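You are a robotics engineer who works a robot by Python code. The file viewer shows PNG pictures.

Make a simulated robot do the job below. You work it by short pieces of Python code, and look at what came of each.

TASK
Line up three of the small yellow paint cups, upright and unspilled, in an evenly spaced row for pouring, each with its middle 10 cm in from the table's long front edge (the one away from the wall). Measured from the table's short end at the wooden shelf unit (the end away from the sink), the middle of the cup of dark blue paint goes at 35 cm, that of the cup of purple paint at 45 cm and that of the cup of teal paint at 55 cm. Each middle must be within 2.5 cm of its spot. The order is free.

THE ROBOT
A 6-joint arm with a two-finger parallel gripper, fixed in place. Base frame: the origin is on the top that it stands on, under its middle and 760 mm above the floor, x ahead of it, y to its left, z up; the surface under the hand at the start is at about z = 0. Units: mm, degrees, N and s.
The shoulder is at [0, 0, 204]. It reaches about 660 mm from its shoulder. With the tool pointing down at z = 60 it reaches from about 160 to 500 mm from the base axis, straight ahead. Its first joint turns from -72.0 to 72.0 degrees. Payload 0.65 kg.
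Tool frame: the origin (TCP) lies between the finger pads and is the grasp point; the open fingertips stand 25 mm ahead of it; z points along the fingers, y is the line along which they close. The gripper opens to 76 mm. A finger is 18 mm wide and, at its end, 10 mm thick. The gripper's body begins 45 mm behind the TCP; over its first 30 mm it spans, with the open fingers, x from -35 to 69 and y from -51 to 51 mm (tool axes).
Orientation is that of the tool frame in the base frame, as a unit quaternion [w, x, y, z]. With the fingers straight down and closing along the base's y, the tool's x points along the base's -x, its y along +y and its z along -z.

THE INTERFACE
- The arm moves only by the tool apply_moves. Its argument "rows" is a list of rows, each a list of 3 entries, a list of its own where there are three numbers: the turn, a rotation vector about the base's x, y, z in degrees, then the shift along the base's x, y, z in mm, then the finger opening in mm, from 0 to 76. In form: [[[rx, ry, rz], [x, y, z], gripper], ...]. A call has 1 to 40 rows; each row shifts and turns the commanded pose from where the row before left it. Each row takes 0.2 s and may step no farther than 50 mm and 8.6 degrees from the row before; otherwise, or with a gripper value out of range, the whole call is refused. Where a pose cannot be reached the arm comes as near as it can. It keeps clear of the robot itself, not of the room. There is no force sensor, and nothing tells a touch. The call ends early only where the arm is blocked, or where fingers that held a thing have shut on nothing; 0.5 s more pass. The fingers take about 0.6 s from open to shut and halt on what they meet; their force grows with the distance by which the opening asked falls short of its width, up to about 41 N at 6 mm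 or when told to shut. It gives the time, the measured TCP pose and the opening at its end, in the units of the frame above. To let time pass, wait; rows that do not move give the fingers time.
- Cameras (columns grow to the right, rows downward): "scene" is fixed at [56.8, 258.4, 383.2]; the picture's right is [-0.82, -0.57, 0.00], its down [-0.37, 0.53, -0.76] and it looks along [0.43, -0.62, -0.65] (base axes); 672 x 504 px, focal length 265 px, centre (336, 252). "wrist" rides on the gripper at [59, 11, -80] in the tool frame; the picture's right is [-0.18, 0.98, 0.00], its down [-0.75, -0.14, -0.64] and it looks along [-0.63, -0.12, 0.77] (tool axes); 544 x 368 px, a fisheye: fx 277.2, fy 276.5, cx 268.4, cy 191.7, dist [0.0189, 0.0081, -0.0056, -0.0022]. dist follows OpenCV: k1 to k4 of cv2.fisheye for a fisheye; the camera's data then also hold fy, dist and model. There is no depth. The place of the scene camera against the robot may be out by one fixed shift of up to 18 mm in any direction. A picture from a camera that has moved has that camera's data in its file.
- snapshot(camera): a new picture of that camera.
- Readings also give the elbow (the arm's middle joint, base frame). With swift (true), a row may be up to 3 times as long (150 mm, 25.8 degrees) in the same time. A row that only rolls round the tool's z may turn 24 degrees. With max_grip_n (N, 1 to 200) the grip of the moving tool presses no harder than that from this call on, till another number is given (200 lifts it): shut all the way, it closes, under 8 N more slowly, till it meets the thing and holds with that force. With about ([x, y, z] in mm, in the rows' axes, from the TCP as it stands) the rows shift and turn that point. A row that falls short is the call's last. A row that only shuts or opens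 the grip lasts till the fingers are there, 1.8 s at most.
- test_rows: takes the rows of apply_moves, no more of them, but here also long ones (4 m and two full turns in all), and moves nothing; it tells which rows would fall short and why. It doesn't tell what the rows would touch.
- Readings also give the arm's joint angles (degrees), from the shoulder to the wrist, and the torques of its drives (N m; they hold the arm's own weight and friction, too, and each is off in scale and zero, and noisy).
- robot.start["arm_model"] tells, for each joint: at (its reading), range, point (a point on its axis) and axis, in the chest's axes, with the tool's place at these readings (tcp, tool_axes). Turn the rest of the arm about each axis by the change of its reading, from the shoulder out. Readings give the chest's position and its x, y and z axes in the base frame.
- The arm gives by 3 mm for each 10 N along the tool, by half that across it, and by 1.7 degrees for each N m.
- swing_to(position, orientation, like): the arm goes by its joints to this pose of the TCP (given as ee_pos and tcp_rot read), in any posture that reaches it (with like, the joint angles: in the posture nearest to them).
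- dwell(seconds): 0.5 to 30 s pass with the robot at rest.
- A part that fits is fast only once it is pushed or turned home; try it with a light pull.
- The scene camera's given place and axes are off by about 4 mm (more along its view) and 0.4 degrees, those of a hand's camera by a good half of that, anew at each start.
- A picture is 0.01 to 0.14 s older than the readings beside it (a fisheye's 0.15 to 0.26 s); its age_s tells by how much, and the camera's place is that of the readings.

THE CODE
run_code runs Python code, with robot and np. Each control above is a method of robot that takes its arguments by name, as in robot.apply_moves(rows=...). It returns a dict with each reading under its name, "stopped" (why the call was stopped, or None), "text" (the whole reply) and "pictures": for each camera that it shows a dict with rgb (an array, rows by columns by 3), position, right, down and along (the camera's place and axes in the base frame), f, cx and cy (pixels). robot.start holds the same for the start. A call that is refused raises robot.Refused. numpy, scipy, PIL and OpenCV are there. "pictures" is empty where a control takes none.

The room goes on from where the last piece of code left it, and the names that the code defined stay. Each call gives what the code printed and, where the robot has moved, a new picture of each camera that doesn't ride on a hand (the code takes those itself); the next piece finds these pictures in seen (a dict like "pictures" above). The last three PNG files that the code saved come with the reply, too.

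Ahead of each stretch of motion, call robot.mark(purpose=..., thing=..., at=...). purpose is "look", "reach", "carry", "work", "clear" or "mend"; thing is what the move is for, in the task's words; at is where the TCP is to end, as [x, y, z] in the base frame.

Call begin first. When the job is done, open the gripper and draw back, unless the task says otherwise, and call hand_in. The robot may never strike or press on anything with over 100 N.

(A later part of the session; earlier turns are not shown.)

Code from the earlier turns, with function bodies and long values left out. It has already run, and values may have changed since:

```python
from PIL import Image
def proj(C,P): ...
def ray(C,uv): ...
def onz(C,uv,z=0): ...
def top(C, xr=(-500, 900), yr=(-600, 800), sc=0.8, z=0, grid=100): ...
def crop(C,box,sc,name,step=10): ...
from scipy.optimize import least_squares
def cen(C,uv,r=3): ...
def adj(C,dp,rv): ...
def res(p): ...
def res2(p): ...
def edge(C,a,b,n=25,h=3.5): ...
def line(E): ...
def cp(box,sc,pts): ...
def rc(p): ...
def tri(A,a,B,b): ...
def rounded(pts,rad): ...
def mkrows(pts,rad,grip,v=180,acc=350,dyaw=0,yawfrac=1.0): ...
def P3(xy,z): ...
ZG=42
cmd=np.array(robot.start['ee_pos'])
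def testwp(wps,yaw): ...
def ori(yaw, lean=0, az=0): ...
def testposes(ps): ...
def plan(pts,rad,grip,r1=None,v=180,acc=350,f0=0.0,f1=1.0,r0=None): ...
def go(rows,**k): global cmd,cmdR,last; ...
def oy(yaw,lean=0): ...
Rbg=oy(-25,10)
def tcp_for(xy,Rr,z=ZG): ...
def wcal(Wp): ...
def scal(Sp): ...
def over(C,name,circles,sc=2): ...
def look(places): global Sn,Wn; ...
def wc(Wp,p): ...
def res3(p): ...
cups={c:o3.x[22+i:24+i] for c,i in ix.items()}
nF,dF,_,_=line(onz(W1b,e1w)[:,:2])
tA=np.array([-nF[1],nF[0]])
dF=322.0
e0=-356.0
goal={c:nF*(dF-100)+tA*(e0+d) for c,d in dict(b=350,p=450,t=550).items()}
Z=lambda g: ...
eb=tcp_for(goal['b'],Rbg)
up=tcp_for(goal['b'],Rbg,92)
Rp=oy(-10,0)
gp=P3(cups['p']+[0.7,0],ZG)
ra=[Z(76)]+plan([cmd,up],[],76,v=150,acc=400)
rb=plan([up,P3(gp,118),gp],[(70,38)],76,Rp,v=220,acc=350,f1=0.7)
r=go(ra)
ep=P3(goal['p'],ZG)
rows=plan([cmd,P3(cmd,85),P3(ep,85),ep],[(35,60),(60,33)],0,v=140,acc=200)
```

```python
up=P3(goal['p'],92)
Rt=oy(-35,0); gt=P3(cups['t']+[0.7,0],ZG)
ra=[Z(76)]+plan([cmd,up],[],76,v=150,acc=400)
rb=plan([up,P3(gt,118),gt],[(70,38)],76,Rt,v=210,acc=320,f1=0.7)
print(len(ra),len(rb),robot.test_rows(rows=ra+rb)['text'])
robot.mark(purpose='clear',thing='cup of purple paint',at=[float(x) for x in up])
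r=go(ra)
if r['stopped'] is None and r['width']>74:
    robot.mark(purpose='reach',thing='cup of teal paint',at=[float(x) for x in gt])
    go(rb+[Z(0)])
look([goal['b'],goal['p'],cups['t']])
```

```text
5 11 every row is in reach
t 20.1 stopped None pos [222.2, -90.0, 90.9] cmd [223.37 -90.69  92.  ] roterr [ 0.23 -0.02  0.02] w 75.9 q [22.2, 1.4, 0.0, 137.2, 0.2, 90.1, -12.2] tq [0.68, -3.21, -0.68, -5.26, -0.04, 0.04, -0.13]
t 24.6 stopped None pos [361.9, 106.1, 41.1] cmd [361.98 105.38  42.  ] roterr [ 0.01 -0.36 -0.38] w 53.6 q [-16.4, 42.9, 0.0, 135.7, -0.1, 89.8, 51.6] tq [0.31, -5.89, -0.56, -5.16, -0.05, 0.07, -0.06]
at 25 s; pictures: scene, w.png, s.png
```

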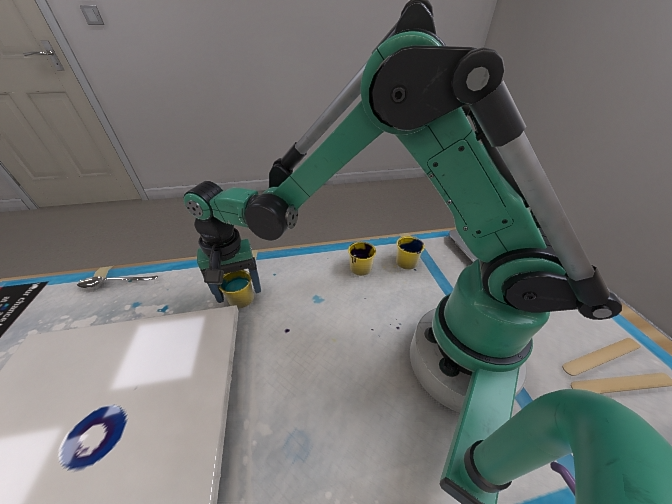

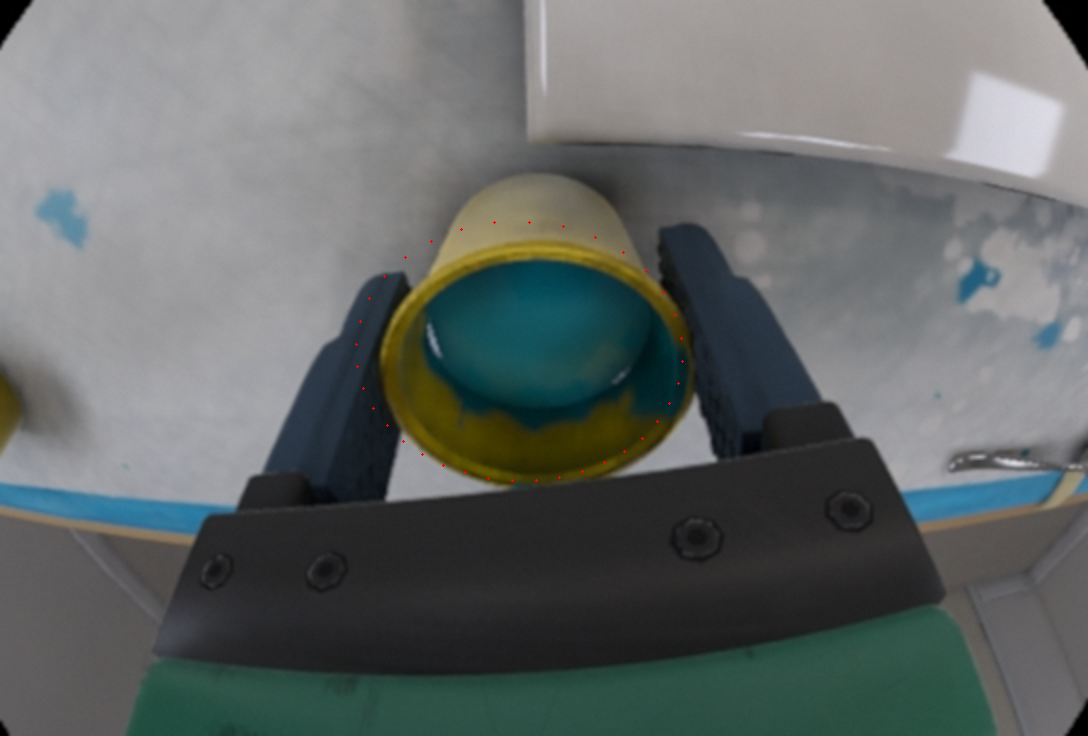

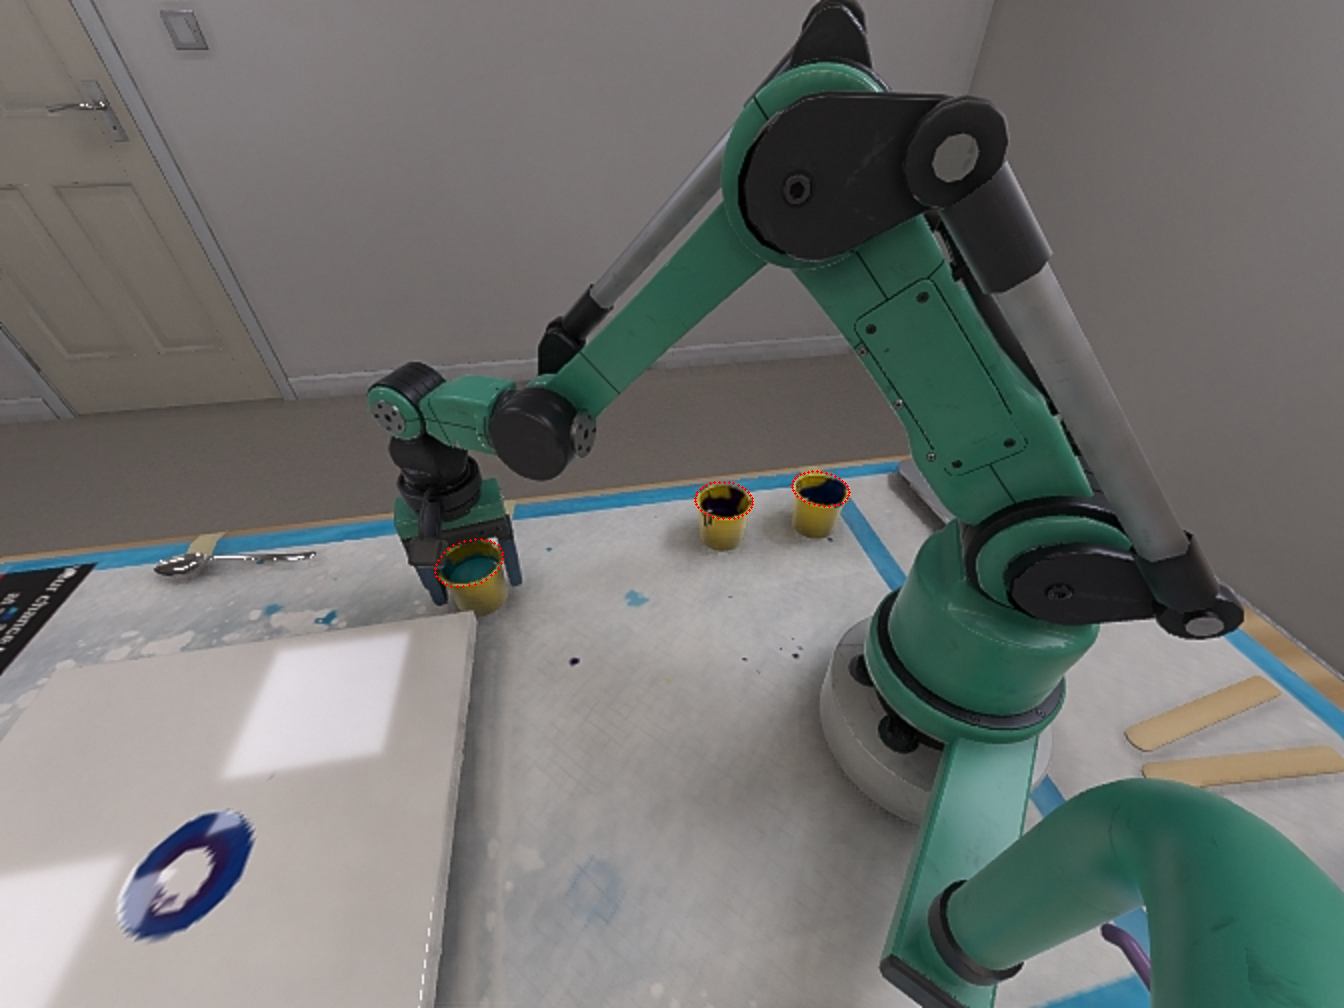

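```python
et=P3(goal['t'],ZG)
rows=plan([cmd,P3(cmd,82),P3(et,82),et],[(33,55),(55,31)],0,v=130,acc=190)
print(len(rows),robot.test_rows(rows=rows)['text'])
robot.mark(purpose='carry',thing='cup of teal paint',at=[float(x) for x in et])
go(rows)
look(goal.values())
```

```text
11 every row is in reach
t 27.1 stopped None pos [293.2, -20.0, 40.9] cmd [294.14 -20.04  42.  ] roterr [ 0.01 -0.36 -0.38] w 53.6 q [3.9, 27.9, 0.0, 150.1, 0.0, 89.7, 31.3] tq [-0.15, -3.77, -0.64, -3.71, -0.05, -0.04, -0.02]
at 27 s; pictures: scene, w.png, s.png
```

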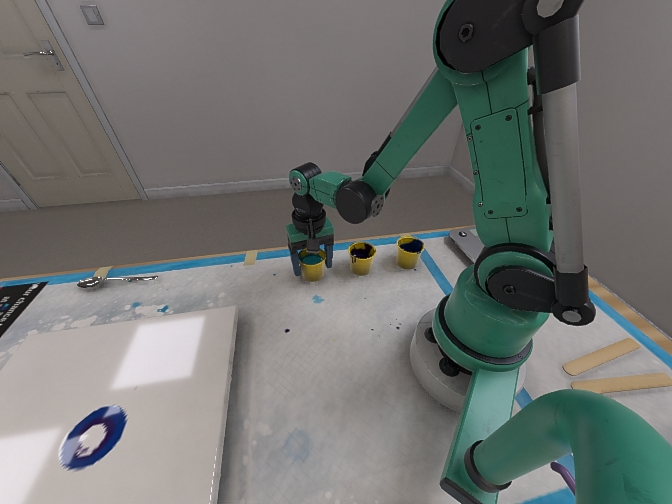

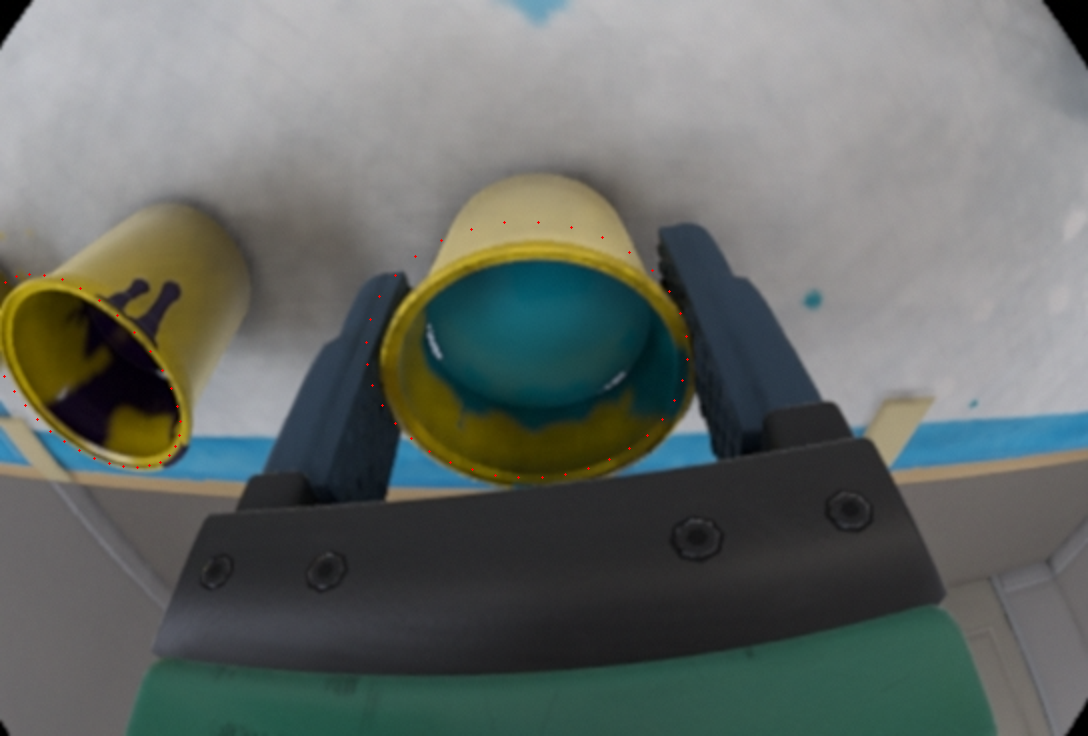

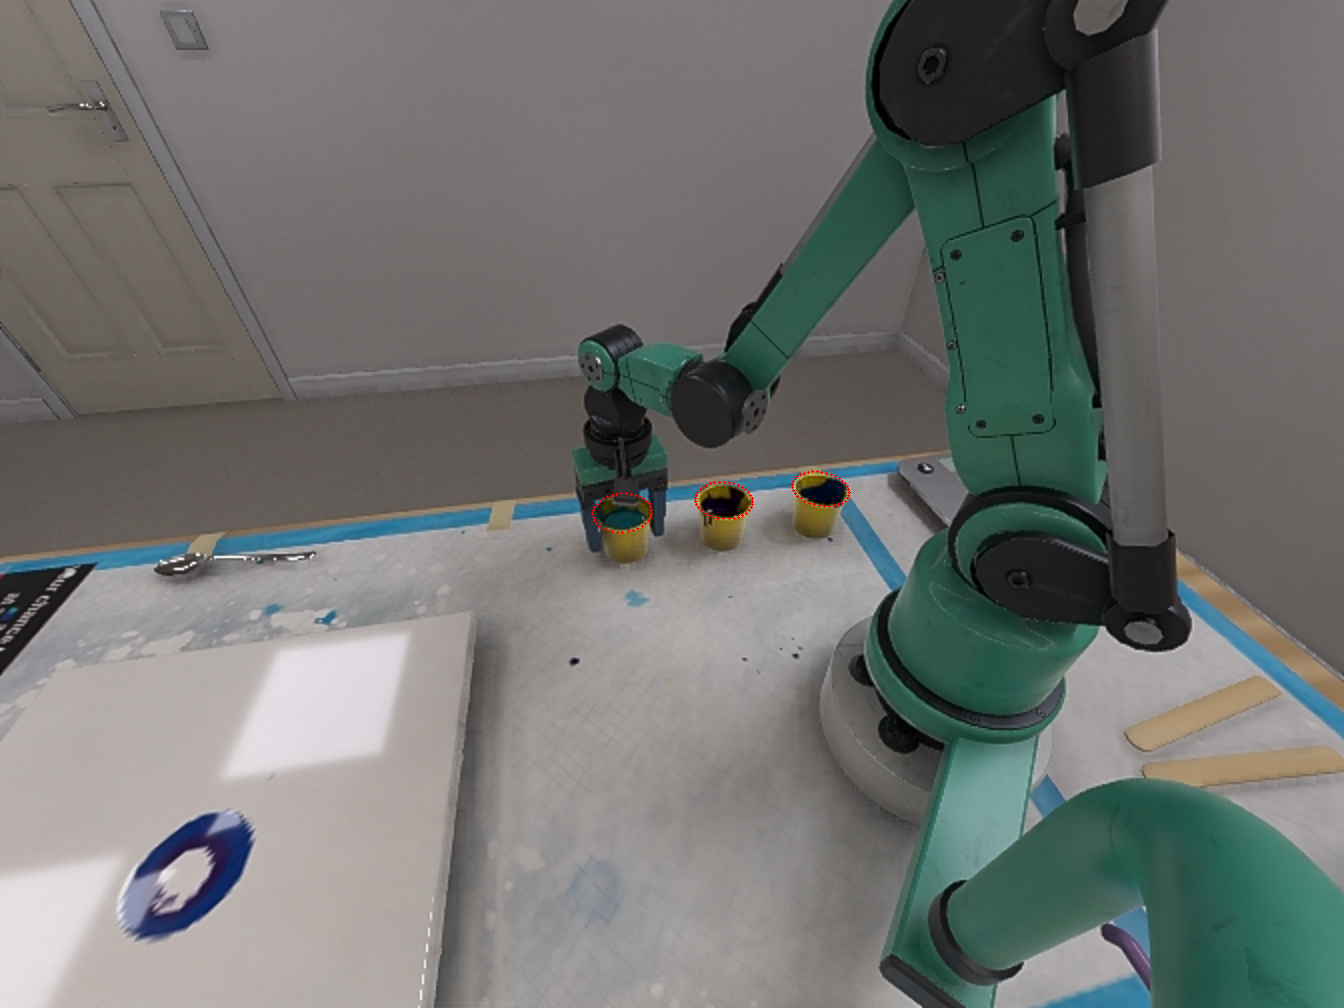

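```python
fin=P3(goal['t']-nF*45,185)
rows=[Z(76)]+plan([cmd,P3(cmd,130),fin],[(40,50)],76,v=190,acc=380)
print(robot.test_rows(rows=rows)['text'])
robot.mark(purpose='clear',thing='cup of teal paint',at=[float(x) for x in fin])
go(rows)
look(goal.values())
crop(Sn,(285,225,440,295),9,'c1.png')
```

```text
every row is in reach
t 29.5 stopped None pos [260.7, 12.5, 184.2] cmd [262.35  11.81 185.  ] roterr [ 0.01 -0.36 -0.38] w 76.1 q [-2.8, -9.4, 0.0, 104.8, -0.1, 89.7, 38.1] tq [0.31, -2.6, -0.59, -5.81, 0.02, 0.11, -0.08]
at 30 s; pictures: scene, w.png, s.png, c1.png
```

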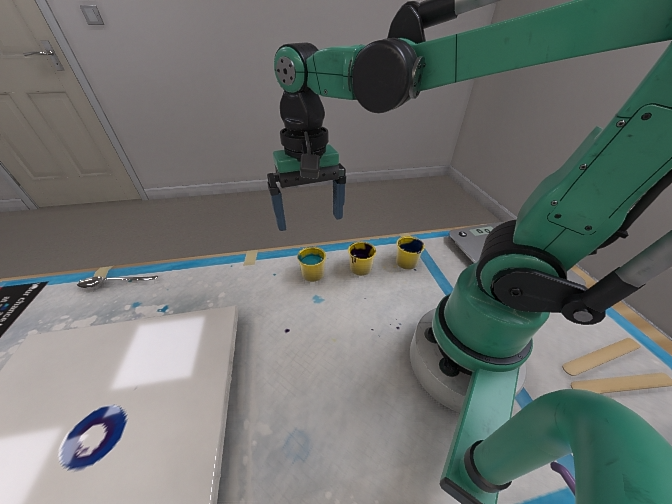

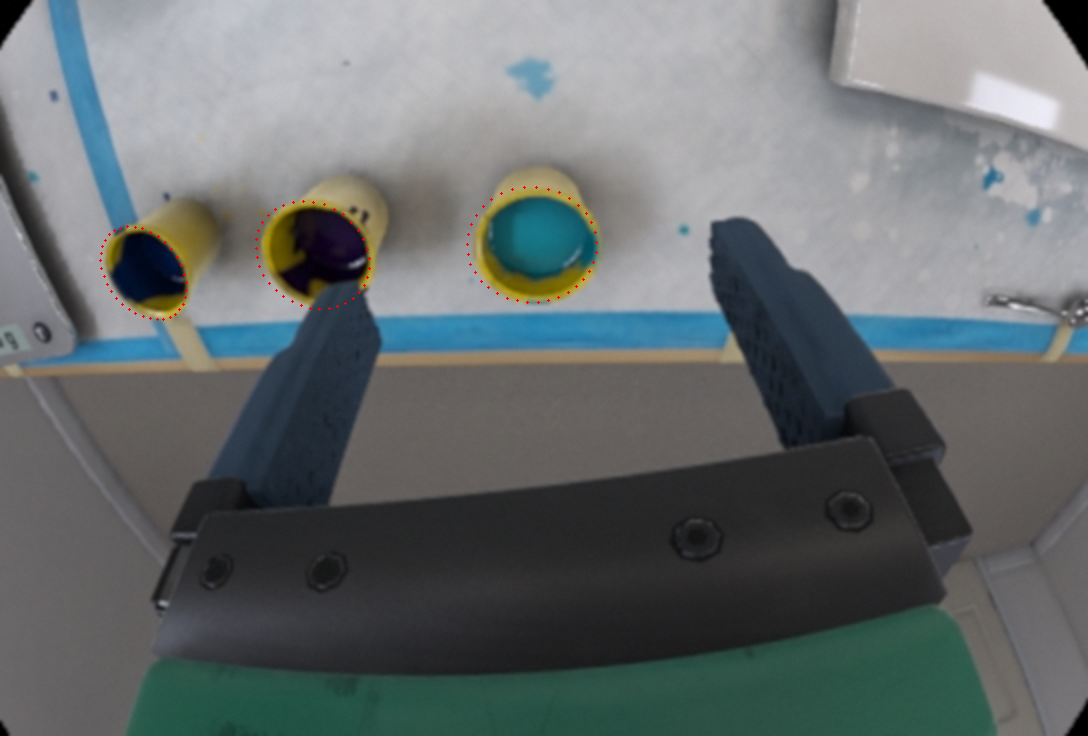

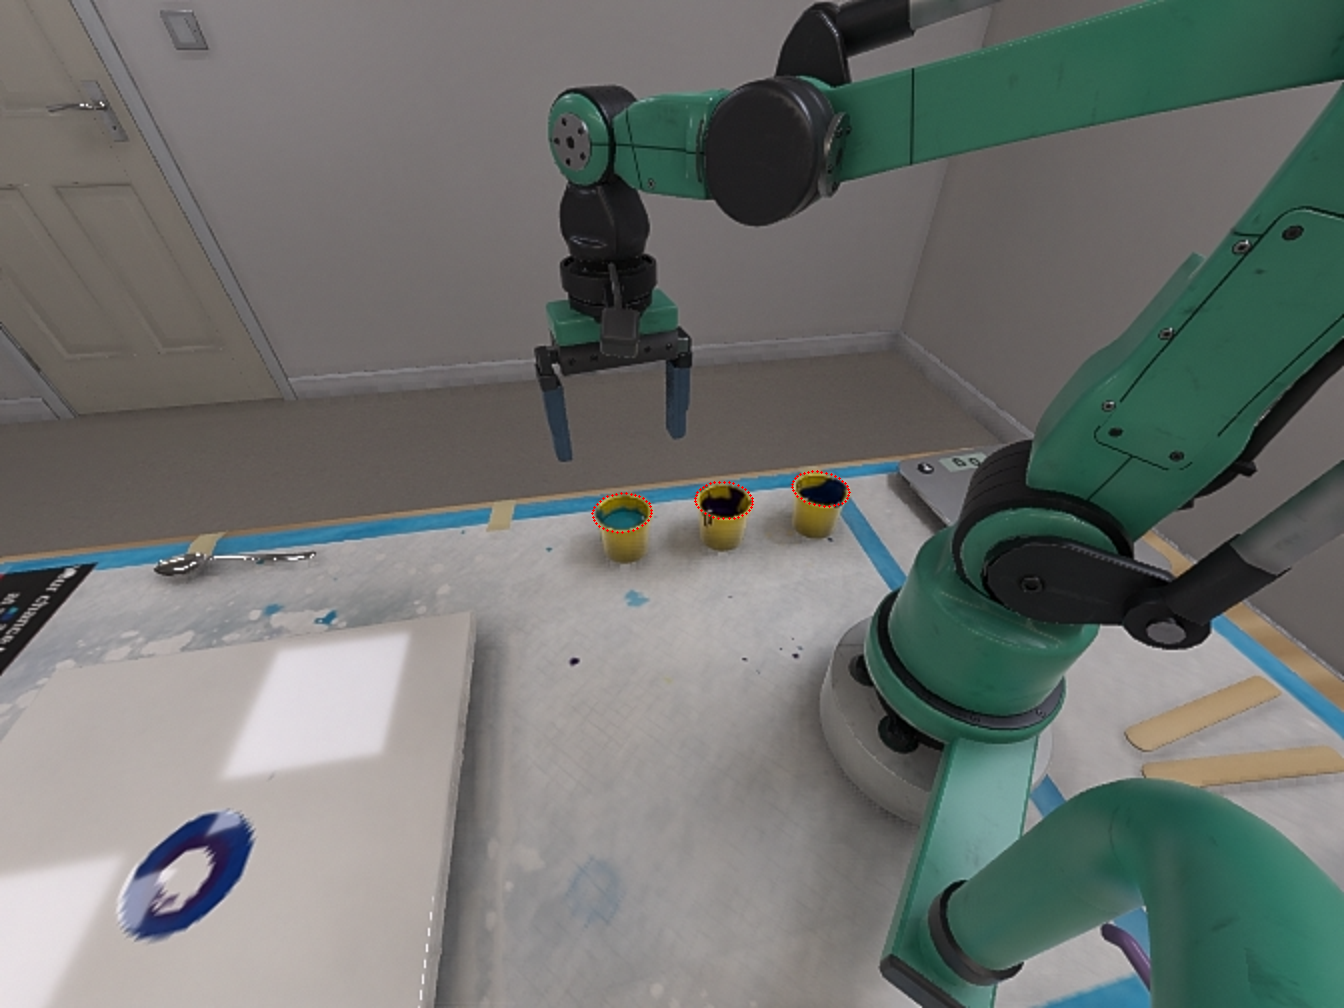

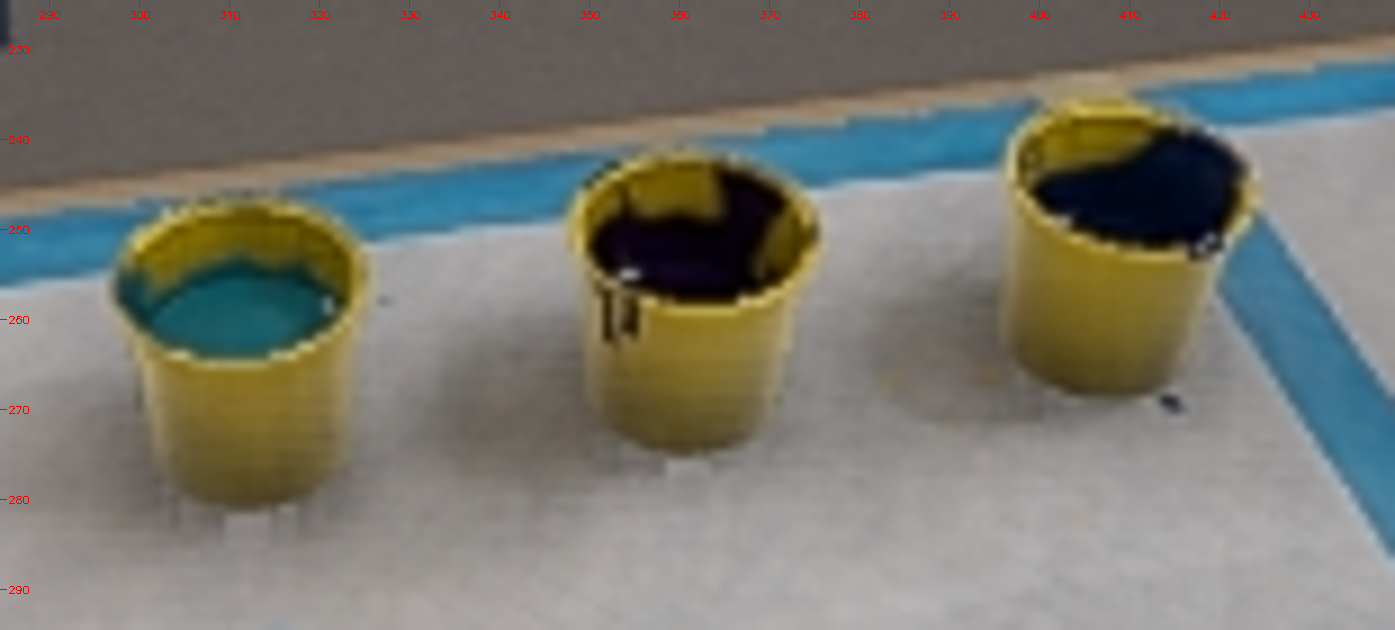

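```python
rims=dict(t=[(110,285),(150,225),(245,195),(335,218),(370,270),(330,338),(230,368),(140,342)],p=[(567,222),(600,170),(680,147),(780,175),(822,235),(785,295),(700,312),(600,280)],b=[(1005,165),(1035,115),(1100,98),(1200,122),(1257,190),(1225,245),(1150,262),(1045,228)])
for c in 'bpt':
    P=onz(Sn,cp((285,225),9,rims[c]),49.5)[:,:2]
    f=least_squares(lambda p:np.linalg.norm(P-p[:2],axis=1)-p[2],np.r_[goal[c],27]).x
    print(c,'from end',round(f[:2]@tA-e0,1),'from front',round(dF-f[:2]@nF,1),'r',round(f[2],1))
print('front edge, wrist view',onz(Wn,cp((0,0),2,[(100,375),(250,369),(450,364),(700,362),(950,361)]))[:,:2]@nF)
Image.fromarray(top(Sn,(-300,500),(-560,200),1.3)).save('ts.png')
```

```text
b from end 350.1 from front 101.2 r 28.3
p from end 450.0 from front 100.7 r 27.7
t from end 548.9 from front 99.9 r 27.5
front edge, wrist view [325.63 324.07 323.5  324.2  323.41]
at 30 s; pictures: ts.png
```

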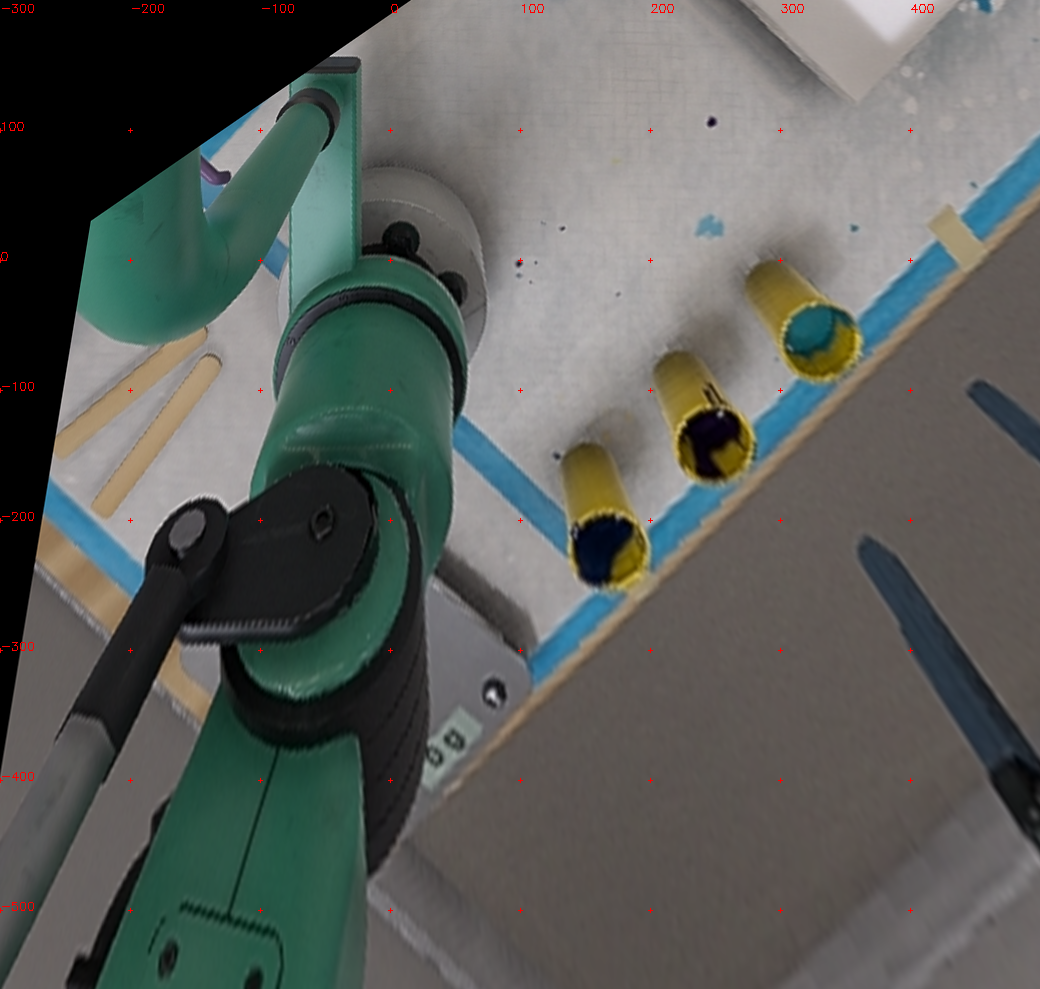

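Request:
hand_in()

```text
Handed in.
```

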